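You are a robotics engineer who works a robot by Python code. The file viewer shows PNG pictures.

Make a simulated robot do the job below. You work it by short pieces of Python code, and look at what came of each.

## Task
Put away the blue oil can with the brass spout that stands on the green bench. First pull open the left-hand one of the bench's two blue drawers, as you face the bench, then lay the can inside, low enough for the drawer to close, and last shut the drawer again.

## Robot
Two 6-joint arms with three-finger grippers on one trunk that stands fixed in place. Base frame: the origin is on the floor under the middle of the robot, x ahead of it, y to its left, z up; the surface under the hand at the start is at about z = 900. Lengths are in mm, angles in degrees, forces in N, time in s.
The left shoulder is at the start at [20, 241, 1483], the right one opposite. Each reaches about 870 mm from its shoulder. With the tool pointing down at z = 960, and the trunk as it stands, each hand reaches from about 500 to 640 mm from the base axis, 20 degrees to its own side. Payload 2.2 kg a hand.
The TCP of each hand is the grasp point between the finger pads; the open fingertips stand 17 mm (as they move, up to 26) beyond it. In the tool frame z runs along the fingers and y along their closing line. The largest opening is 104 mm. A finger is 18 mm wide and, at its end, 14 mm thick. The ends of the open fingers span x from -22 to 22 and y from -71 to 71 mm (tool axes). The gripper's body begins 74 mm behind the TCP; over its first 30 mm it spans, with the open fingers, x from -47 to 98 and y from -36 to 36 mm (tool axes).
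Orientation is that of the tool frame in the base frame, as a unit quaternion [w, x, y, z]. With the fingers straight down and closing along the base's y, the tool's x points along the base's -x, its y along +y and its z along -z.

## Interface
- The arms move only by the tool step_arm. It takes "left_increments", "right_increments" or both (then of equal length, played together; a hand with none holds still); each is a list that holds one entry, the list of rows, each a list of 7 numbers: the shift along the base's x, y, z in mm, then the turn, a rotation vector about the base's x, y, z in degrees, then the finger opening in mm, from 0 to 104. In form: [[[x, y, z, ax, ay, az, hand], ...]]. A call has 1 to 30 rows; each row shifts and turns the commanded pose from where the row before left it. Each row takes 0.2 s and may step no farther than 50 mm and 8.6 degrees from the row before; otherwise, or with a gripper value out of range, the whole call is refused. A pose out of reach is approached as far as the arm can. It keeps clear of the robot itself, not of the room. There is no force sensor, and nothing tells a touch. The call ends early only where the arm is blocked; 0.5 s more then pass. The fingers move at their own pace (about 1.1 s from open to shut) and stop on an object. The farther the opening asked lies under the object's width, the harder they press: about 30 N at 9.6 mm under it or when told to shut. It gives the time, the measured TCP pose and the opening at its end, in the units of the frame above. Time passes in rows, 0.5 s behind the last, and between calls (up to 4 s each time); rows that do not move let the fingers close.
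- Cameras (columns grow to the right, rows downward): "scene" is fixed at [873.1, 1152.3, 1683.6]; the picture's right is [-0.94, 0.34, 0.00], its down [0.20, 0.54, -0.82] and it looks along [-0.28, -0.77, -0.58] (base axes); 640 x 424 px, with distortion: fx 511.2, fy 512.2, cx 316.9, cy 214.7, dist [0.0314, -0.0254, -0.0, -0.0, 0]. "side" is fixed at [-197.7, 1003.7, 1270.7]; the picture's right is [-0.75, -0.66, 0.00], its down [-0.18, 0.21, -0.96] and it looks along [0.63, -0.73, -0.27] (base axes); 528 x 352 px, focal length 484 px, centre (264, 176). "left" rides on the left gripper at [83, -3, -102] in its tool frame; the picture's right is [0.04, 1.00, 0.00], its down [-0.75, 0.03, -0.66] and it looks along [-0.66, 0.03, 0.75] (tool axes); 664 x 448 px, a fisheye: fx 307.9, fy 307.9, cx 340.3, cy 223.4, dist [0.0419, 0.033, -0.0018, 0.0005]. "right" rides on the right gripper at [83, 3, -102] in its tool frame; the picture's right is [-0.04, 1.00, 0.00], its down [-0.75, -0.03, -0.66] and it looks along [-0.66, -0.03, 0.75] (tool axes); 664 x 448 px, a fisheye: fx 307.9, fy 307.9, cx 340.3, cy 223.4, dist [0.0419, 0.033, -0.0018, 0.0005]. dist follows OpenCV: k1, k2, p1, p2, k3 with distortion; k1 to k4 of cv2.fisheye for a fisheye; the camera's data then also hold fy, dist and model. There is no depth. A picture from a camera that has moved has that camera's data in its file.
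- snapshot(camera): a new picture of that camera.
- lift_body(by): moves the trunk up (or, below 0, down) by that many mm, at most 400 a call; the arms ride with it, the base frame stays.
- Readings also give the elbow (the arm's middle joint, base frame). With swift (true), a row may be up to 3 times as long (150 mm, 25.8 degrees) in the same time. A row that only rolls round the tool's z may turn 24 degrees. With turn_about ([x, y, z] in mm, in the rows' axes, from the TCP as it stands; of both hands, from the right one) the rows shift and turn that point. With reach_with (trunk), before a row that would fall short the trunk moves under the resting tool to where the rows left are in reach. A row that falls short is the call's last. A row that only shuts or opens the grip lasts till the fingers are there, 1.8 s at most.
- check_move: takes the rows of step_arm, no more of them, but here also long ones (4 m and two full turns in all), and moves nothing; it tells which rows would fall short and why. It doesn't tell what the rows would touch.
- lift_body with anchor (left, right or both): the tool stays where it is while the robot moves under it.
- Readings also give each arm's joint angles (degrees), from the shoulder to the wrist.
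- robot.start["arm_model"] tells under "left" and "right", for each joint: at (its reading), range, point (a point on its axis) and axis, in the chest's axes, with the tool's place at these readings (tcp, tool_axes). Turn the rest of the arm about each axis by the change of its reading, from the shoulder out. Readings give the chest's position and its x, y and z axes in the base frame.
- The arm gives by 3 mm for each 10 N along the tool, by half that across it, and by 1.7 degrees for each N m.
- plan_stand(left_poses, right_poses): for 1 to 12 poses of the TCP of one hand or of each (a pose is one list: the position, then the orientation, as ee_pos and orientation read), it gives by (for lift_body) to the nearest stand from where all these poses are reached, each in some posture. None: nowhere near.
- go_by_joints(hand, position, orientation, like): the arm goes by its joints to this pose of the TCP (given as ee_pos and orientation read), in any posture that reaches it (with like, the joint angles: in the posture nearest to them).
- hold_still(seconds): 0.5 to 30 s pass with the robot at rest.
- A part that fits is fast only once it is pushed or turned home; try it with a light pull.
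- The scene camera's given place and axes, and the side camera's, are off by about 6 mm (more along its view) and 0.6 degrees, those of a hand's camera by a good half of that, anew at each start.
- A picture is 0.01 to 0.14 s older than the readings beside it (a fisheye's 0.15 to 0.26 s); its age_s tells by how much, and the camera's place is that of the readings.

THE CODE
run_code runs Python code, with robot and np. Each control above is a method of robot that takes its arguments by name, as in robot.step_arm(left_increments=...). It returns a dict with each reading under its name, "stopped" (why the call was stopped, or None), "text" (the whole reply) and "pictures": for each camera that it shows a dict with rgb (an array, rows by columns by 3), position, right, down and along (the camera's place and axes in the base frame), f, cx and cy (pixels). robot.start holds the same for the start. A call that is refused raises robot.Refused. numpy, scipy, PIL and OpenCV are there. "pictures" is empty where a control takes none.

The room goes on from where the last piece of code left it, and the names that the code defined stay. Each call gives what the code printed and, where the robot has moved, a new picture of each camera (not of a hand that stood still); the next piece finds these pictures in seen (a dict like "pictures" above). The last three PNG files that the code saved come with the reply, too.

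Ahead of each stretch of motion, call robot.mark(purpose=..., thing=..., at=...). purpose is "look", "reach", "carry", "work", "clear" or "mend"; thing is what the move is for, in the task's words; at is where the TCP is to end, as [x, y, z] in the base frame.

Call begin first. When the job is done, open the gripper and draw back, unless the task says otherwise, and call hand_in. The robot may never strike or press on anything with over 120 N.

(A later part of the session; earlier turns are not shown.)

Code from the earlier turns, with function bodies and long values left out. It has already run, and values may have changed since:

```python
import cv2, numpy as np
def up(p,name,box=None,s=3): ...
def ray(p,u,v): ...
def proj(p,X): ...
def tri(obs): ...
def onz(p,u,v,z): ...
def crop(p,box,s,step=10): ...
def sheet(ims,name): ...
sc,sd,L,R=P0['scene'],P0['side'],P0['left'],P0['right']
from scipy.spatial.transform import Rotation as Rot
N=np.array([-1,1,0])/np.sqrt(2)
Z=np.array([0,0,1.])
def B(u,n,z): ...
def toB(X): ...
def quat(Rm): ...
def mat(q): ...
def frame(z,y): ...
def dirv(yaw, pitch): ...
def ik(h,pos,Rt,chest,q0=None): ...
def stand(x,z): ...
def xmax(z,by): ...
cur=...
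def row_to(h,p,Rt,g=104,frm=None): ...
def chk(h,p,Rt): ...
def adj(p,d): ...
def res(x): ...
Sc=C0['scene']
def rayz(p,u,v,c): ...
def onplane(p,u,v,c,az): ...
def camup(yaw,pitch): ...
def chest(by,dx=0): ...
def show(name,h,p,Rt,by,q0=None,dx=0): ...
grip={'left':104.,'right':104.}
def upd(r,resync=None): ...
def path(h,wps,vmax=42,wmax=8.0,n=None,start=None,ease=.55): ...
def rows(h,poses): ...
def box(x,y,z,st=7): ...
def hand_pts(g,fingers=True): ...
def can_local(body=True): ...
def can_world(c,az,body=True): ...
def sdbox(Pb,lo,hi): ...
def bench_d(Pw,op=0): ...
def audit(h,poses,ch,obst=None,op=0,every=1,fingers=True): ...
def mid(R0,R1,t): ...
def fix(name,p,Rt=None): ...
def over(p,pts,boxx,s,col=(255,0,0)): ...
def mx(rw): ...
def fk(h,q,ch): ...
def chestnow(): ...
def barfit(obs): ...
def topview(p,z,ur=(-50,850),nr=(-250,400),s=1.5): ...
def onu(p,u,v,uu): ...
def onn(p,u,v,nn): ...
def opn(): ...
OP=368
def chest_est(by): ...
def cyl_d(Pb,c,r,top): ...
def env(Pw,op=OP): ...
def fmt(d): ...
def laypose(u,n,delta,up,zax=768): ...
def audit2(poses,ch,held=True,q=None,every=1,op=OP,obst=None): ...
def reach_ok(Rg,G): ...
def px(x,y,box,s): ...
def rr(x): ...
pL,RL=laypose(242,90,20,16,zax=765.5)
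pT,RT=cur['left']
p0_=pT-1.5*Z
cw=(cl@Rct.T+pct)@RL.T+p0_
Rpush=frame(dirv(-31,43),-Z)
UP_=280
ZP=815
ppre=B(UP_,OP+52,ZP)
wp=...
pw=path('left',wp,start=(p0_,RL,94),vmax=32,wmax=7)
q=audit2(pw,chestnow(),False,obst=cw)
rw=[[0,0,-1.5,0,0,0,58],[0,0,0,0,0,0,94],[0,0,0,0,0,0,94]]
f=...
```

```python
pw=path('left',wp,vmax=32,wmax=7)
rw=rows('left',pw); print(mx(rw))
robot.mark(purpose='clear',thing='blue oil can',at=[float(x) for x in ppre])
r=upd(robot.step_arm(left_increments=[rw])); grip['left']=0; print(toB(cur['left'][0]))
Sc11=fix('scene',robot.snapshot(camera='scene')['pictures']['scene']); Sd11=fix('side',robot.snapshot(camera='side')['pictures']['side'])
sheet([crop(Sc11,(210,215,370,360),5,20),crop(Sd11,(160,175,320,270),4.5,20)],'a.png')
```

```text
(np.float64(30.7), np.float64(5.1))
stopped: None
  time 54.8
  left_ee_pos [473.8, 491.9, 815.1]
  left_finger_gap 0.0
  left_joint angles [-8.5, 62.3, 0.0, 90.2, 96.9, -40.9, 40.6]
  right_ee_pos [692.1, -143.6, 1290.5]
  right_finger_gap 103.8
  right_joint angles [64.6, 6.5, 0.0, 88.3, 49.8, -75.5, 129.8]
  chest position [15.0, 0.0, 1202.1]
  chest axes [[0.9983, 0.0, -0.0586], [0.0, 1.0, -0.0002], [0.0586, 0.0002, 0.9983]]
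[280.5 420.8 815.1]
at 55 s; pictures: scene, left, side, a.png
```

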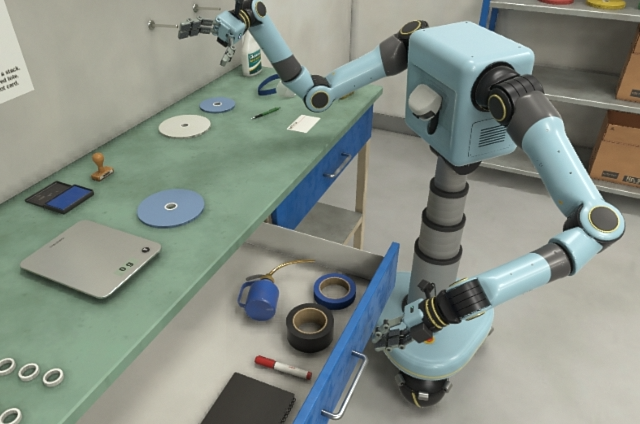

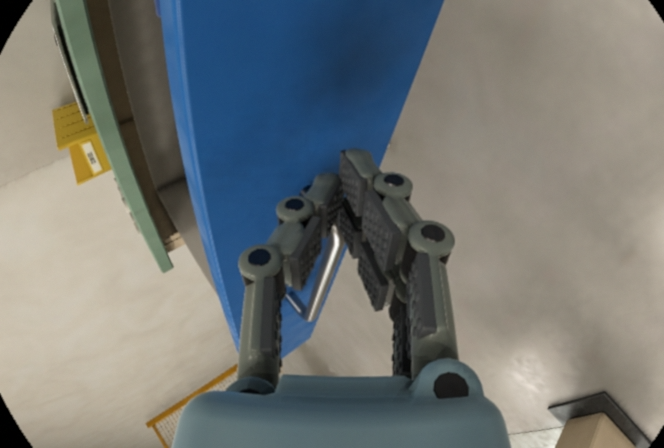

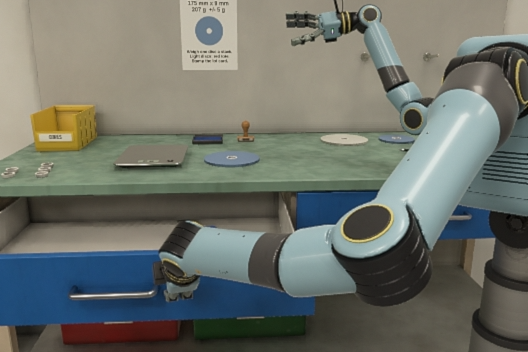

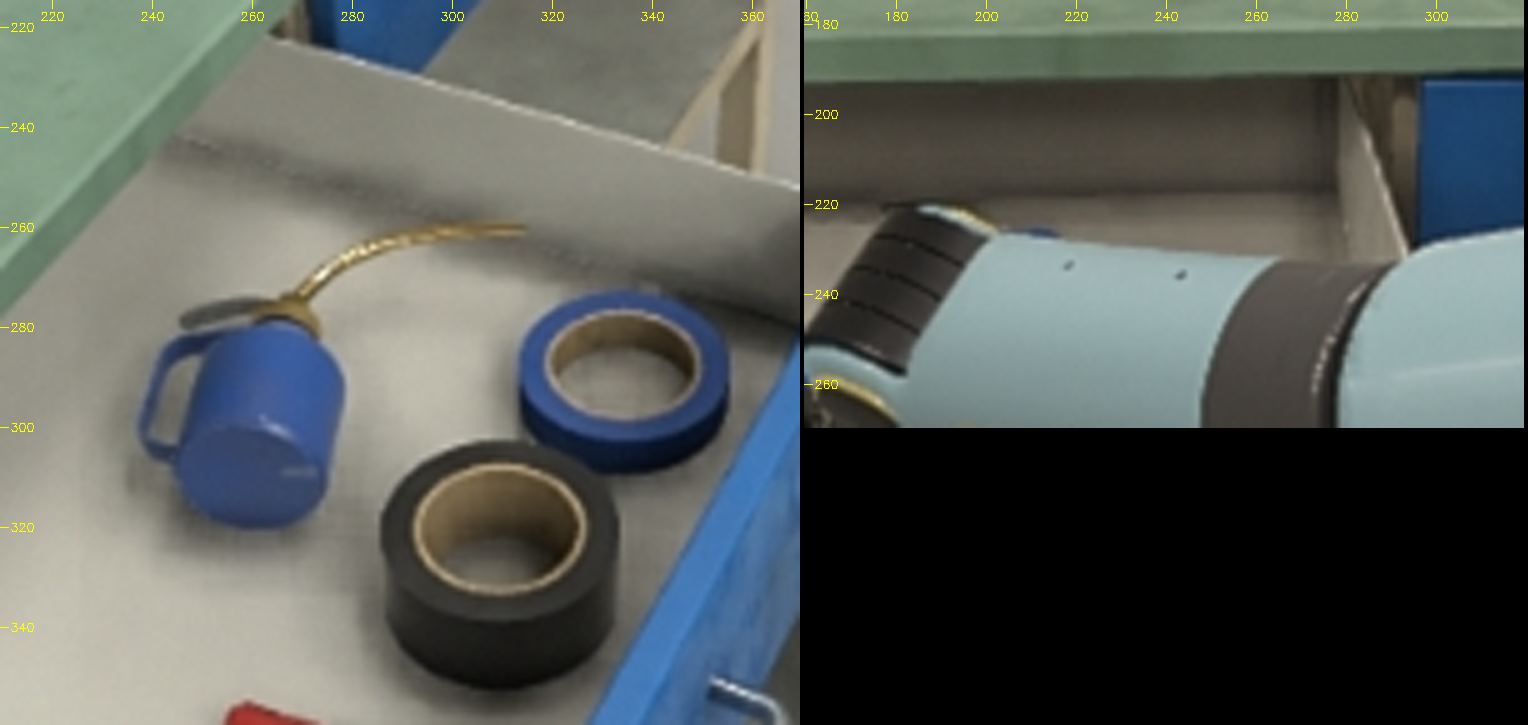

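```python
pT,RT=cur['left']; n0=toB(pT)[1]; dist=n0-28
w=np.array([8,12,12,16,22]+[26]*10+[22,17,12,8,5,3],float); w*=dist/w.sum()
rw=[list(map(float,np.r_[-d_*N,0,0,0,0])) for d_ in w]
t_=robot.check_move(left_increments=[rw])['text']; print(t_,mx(rw))
if t_.startswith('every'):
    robot.mark(purpose='work',thing='left-hand blue drawer',at=[float(x) for x in pT-dist*N])
    r=upd(robot.step_arm(left_increments=[rw])); print(toB(cur['left'][0]),np.degrees(Rot.from_matrix(cur['left'][1]@RT.T).as_rotvec()))
    s12=robot.snapshot(camera='scene')['pictures']['scene']; d12=robot.snapshot(camera='side')['pictures']['side']
    sheet([crop(sc,(155,290,235,365),8),crop(s12,(155,290,235,365),8)],'a.png')
    sheet([crop(sc,(255,195,305,260),10),crop(s12,(255,195,305,260),10)],'b.png')
```

```text
every row is in reach (np.float64(25.7), np.float64(0.0))
stopped: None
  time 59.3
  left_ee_pos [751.0, 214.0, 814.7]
  left_finger_gap 0.0
  left_joint angles [49.1, 5.0, 0.0, 45.3, 33.9, -53.9, 46.0]
  right_ee_pos [692.2, -143.5, 1289.7]
  right_finger_gap 103.8
  right_joint angles [64.4, 6.5, 0.0, 88.4, 49.8, -75.5, 129.8]
  chest position [15.2, 0.1, 1202.1]
  chest axes [[0.9983, 0.0001, -0.0588], [-0.0001, 1.0, -0.0002], [0.0588, 0.0002, 0.9983]]
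[280.   28.3 814.7] [0.2289526  0.2353729  0.25050648]
at 59 s; pictures: scene, left, side, a.png, b.png
```

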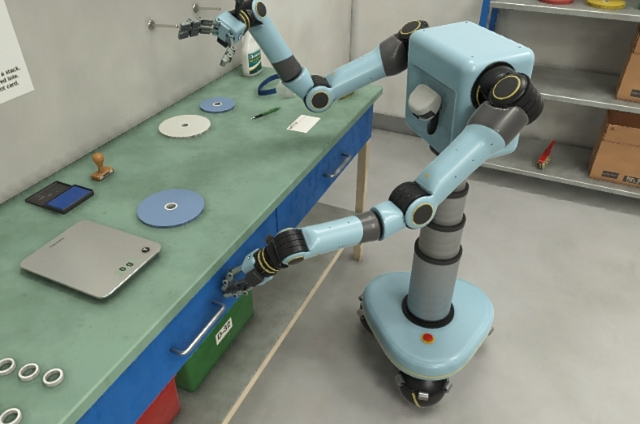

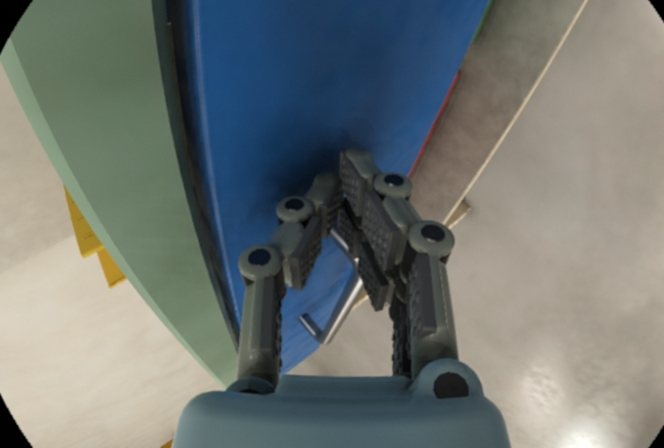

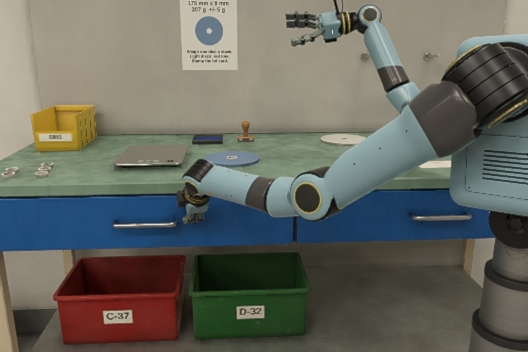

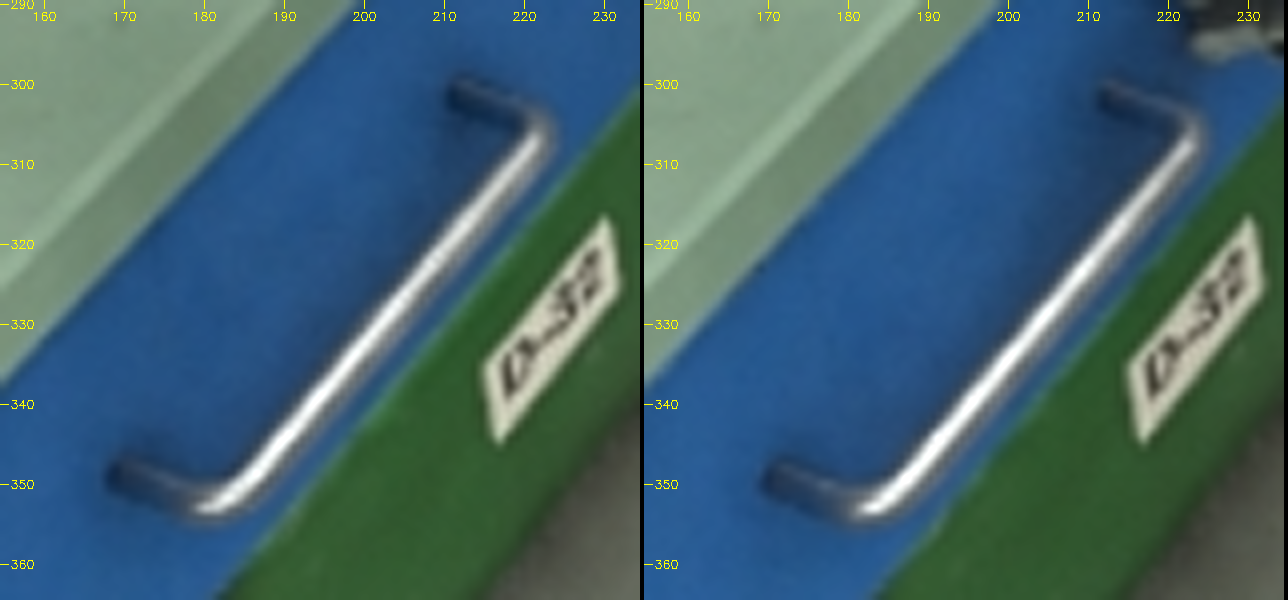

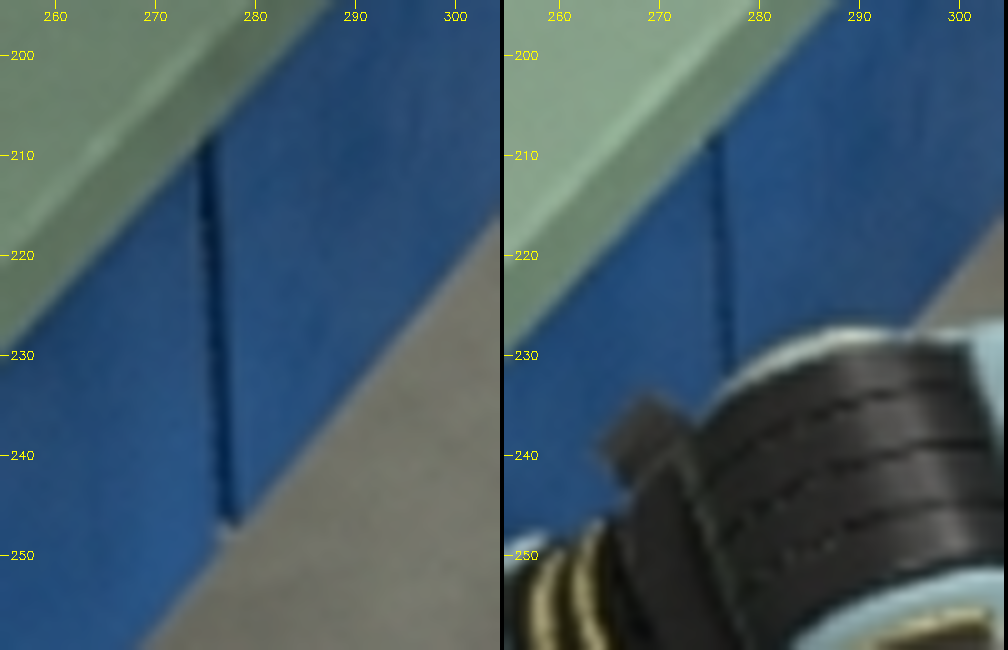

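```python
robot.mark(purpose='work',thing='left-hand blue drawer',at=[float(x) for x in cur['left'][0]-6*N])
r=upd(robot.step_arm(left_increments=[[list(map(float,np.r_[-3*N,0,0,0,0]))]*2])); print(toB(cur['left'][0]))
s13=robot.snapshot(camera='scene')['pictures']['scene']
def shift(a,b,bx=(160,305,222,362)):
    g=lambda p:cv2.cvtColor(p['rgb'][bx[1]:bx[3],bx[0]:bx[2]],cv2.COLOR_RGB2GRAY).astype(np.float32)
    out=[]
    for p in(a,b):
        im=p['rgb'][...,0].astype(float); c=[]
        for v in range(318,345):
            u0=int(round(222-(v-306)*0.86)); seg=np.clip(im[v,u0-5:u0+6]-110,0,None); c.append(u0-5+(seg*np.arange(11)).sum()/seg.sum())
        out.append(np.mean(c))
    return round(out[1]-out[0],2)
print('px shift before',shift(sc,s12),'now',shift(sc,s13),'px per mm',(proj(Sc,B(410,36,790))-proj(Sc,B(410,35,790))).round(2))
sheet([crop(sc,(155,290,235,365),8),crop(s13,(155,290,235,365),8)],'a.png')
```

```text
stopped: None
  time 60.1
  left_ee_pos [752.4, 211.7, 815.1]
  left_finger_gap 0.0
  left_joint angles [50.0, 4.7, 0.0, 43.7, 33.5, -53.4, 45.8]
  right_ee_pos [691.4, -142.7, 1291.3]
  right_finger_gap 103.8
  right_joint angles [64.5, 6.5, 0.0, 88.4, 49.8, -75.5, 129.8]
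  chest position [14.7, 0.8, 1201.3]
  chest axes [[0.9983, 0.0007, -0.0581], [-0.0007, 1.0, -0.0007], [0.0581, 0.0007, 0.9983]]
[279.4  25.7 815.1]
px shift before 1.62 now 0.0 px per mm [[0.36 0.14]]
at 60 s; pictures: scene, side, a.png
```

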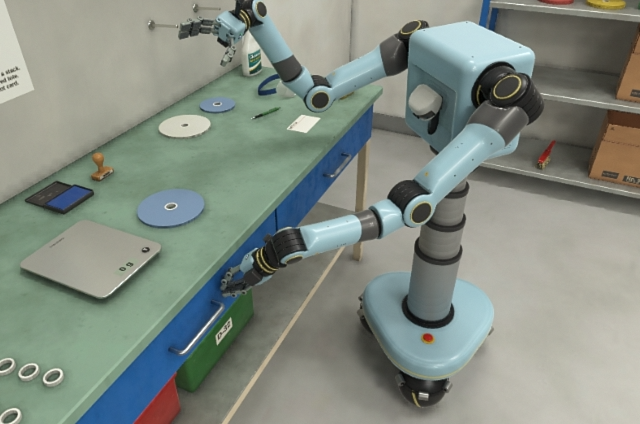

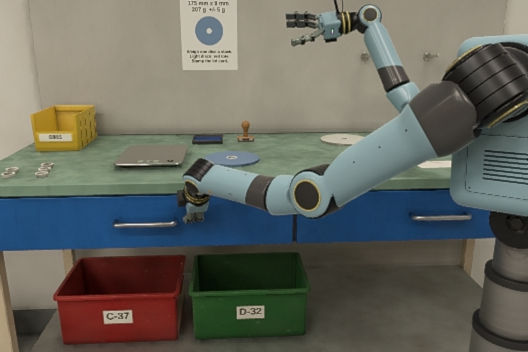

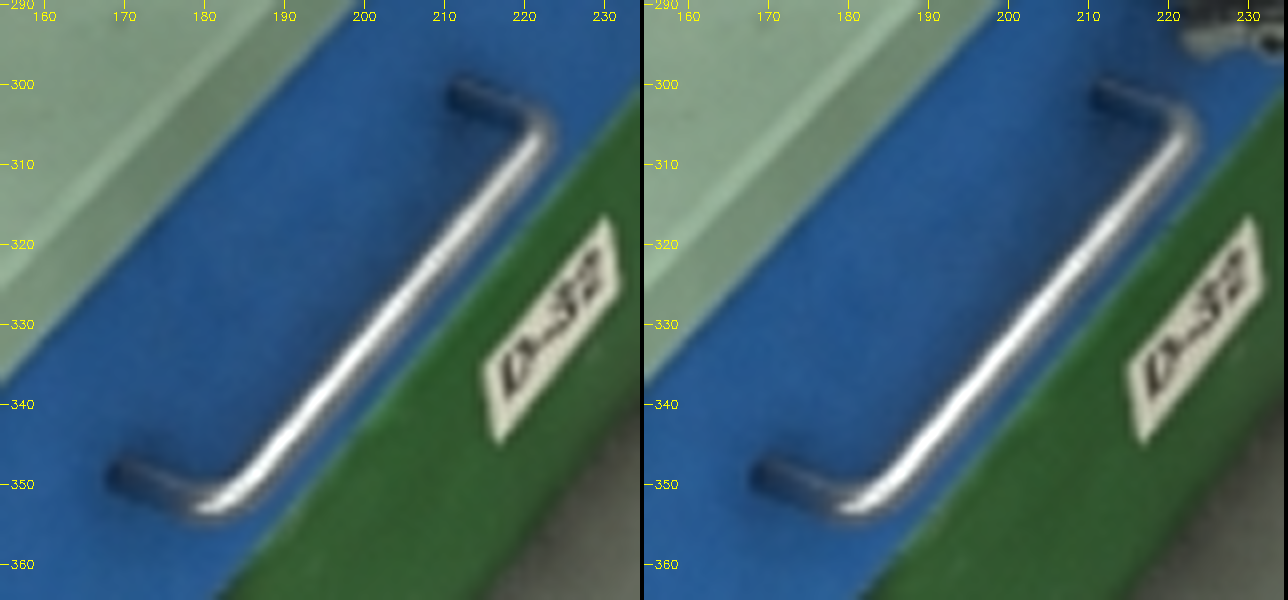

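```python
pT,RT=cur['left']; pend=pT+160*N+45*Z
pe=path('left',[(pT+55*N+8*Z,RT,0),(pend,RT,104)],vmax=30)
audit2(pe,chestnow(),False,op=0,every=2)
rw=rows('left',pe)+[[0,0,0,0,0,0,104]]
t_=robot.check_move(left_increments=[rw])['text']; print(t_)
if t_.startswith('every'):
    robot.mark(purpose='clear',thing='left-hand blue drawer',at=[float(x) for x in pend])
    r=upd(robot.step_arm(left_increments=[rw]))
    s14=robot.snapshot(camera='scene')['pictures']['scene']; d14=robot.snapshot(camera='side')['pictures']['side']
    print('px shift',shift(sc,s14))
    sheet([cv2.resize(sd['rgb'],None,fx=1.5,fy=1.5),cv2.resize(d14['rgb'],None,fx=1.5,fy=1.5)],'a.png')
```

```text
0 [279.  35. 816.] q[ 48.   5.  47.  34. -55.  47.] e0 arm 125 | hand top 26 wall 4 floor 63 things 81
 2 [279.  82. 823.] q[ 41.  10.  61.  36. -61.  49.] e0 arm 172 | hand top 57 wall 34 floor 95 things 128
 4 [279. 133. 838.] q[ 34.  16.  73.  41. -66.  52.] e0 arm 226 | hand top 83 wall 78 floor 147 things 178
 6 [279. 177. 856.] q[ 30.  22.  81.  46. -69.  55.] e0 arm 273 | hand top 107 wall 125 floor 199 things 222
 7 [279. 186. 860.] q[ 29.  23.  83.  47. -70.  56.] e0 arm 282 | hand top 112 wall 132 floor 209 things 231
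every row is in reach
stopped: None
  time 62.0
  left_ee_pos [645.9, 322.6, 861.9]
  left_finger_gap 104.1
  left_joint angles [29.8, 22.6, 0.0, 82.0, 47.2, -69.6, 55.6]
  right_ee_pos [692.9, -143.6, 1290.8]
  right_finger_gap 103.8
  right_joint angles [64.6, 6.5, 0.0, 88.3, 49.8, -75.5, 129.8]
  chest position [16.3, -0.5, 1202.3]
  chest axes [[0.9983, -0.0001, -0.0588], [0.0001, 1.0, -0.0002], [0.0588, 0.0001, 0.9983]]
px shift -0.02
at 62 s; pictures: scene, left, side, a.png
```

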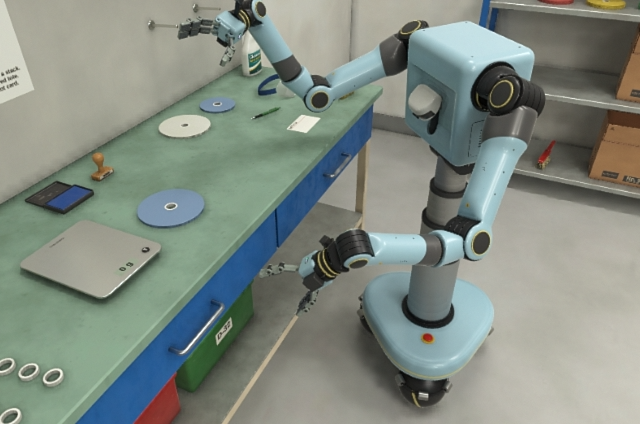

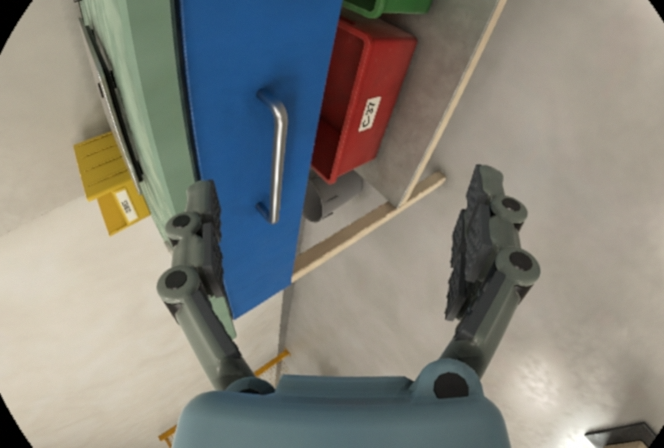

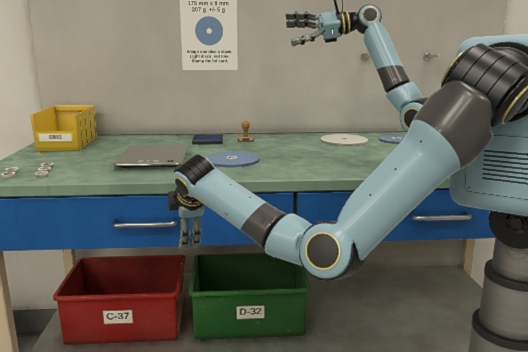

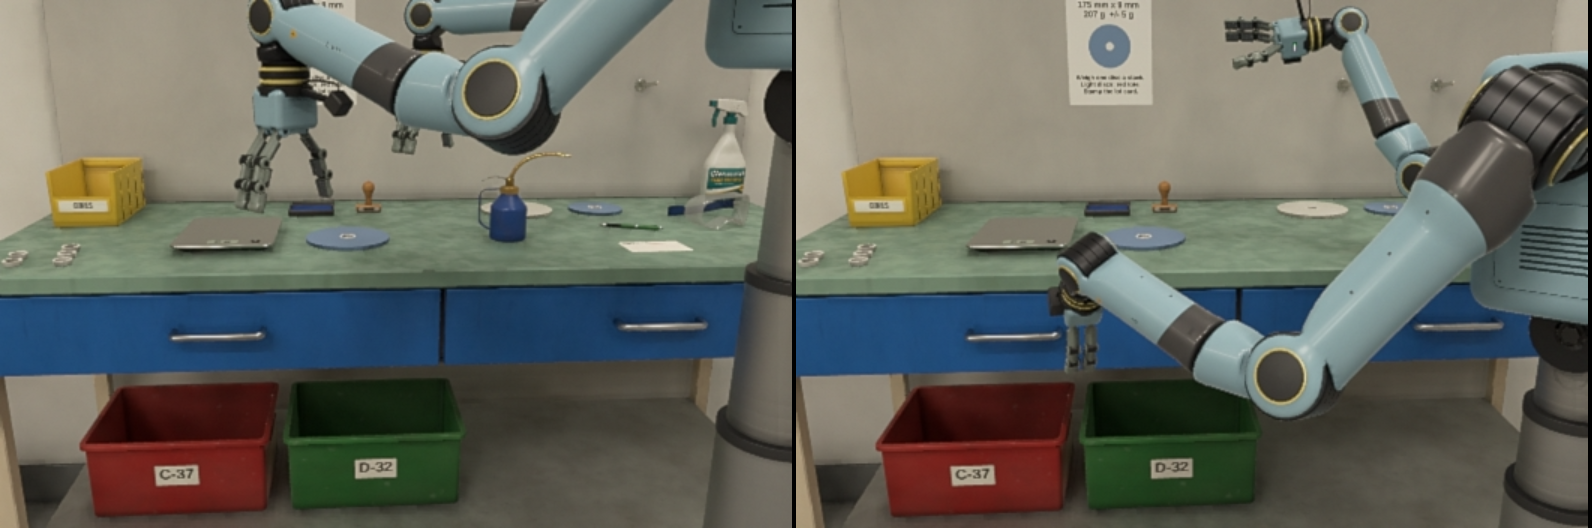

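Request:
hand_in()

```text
Handed in.
```

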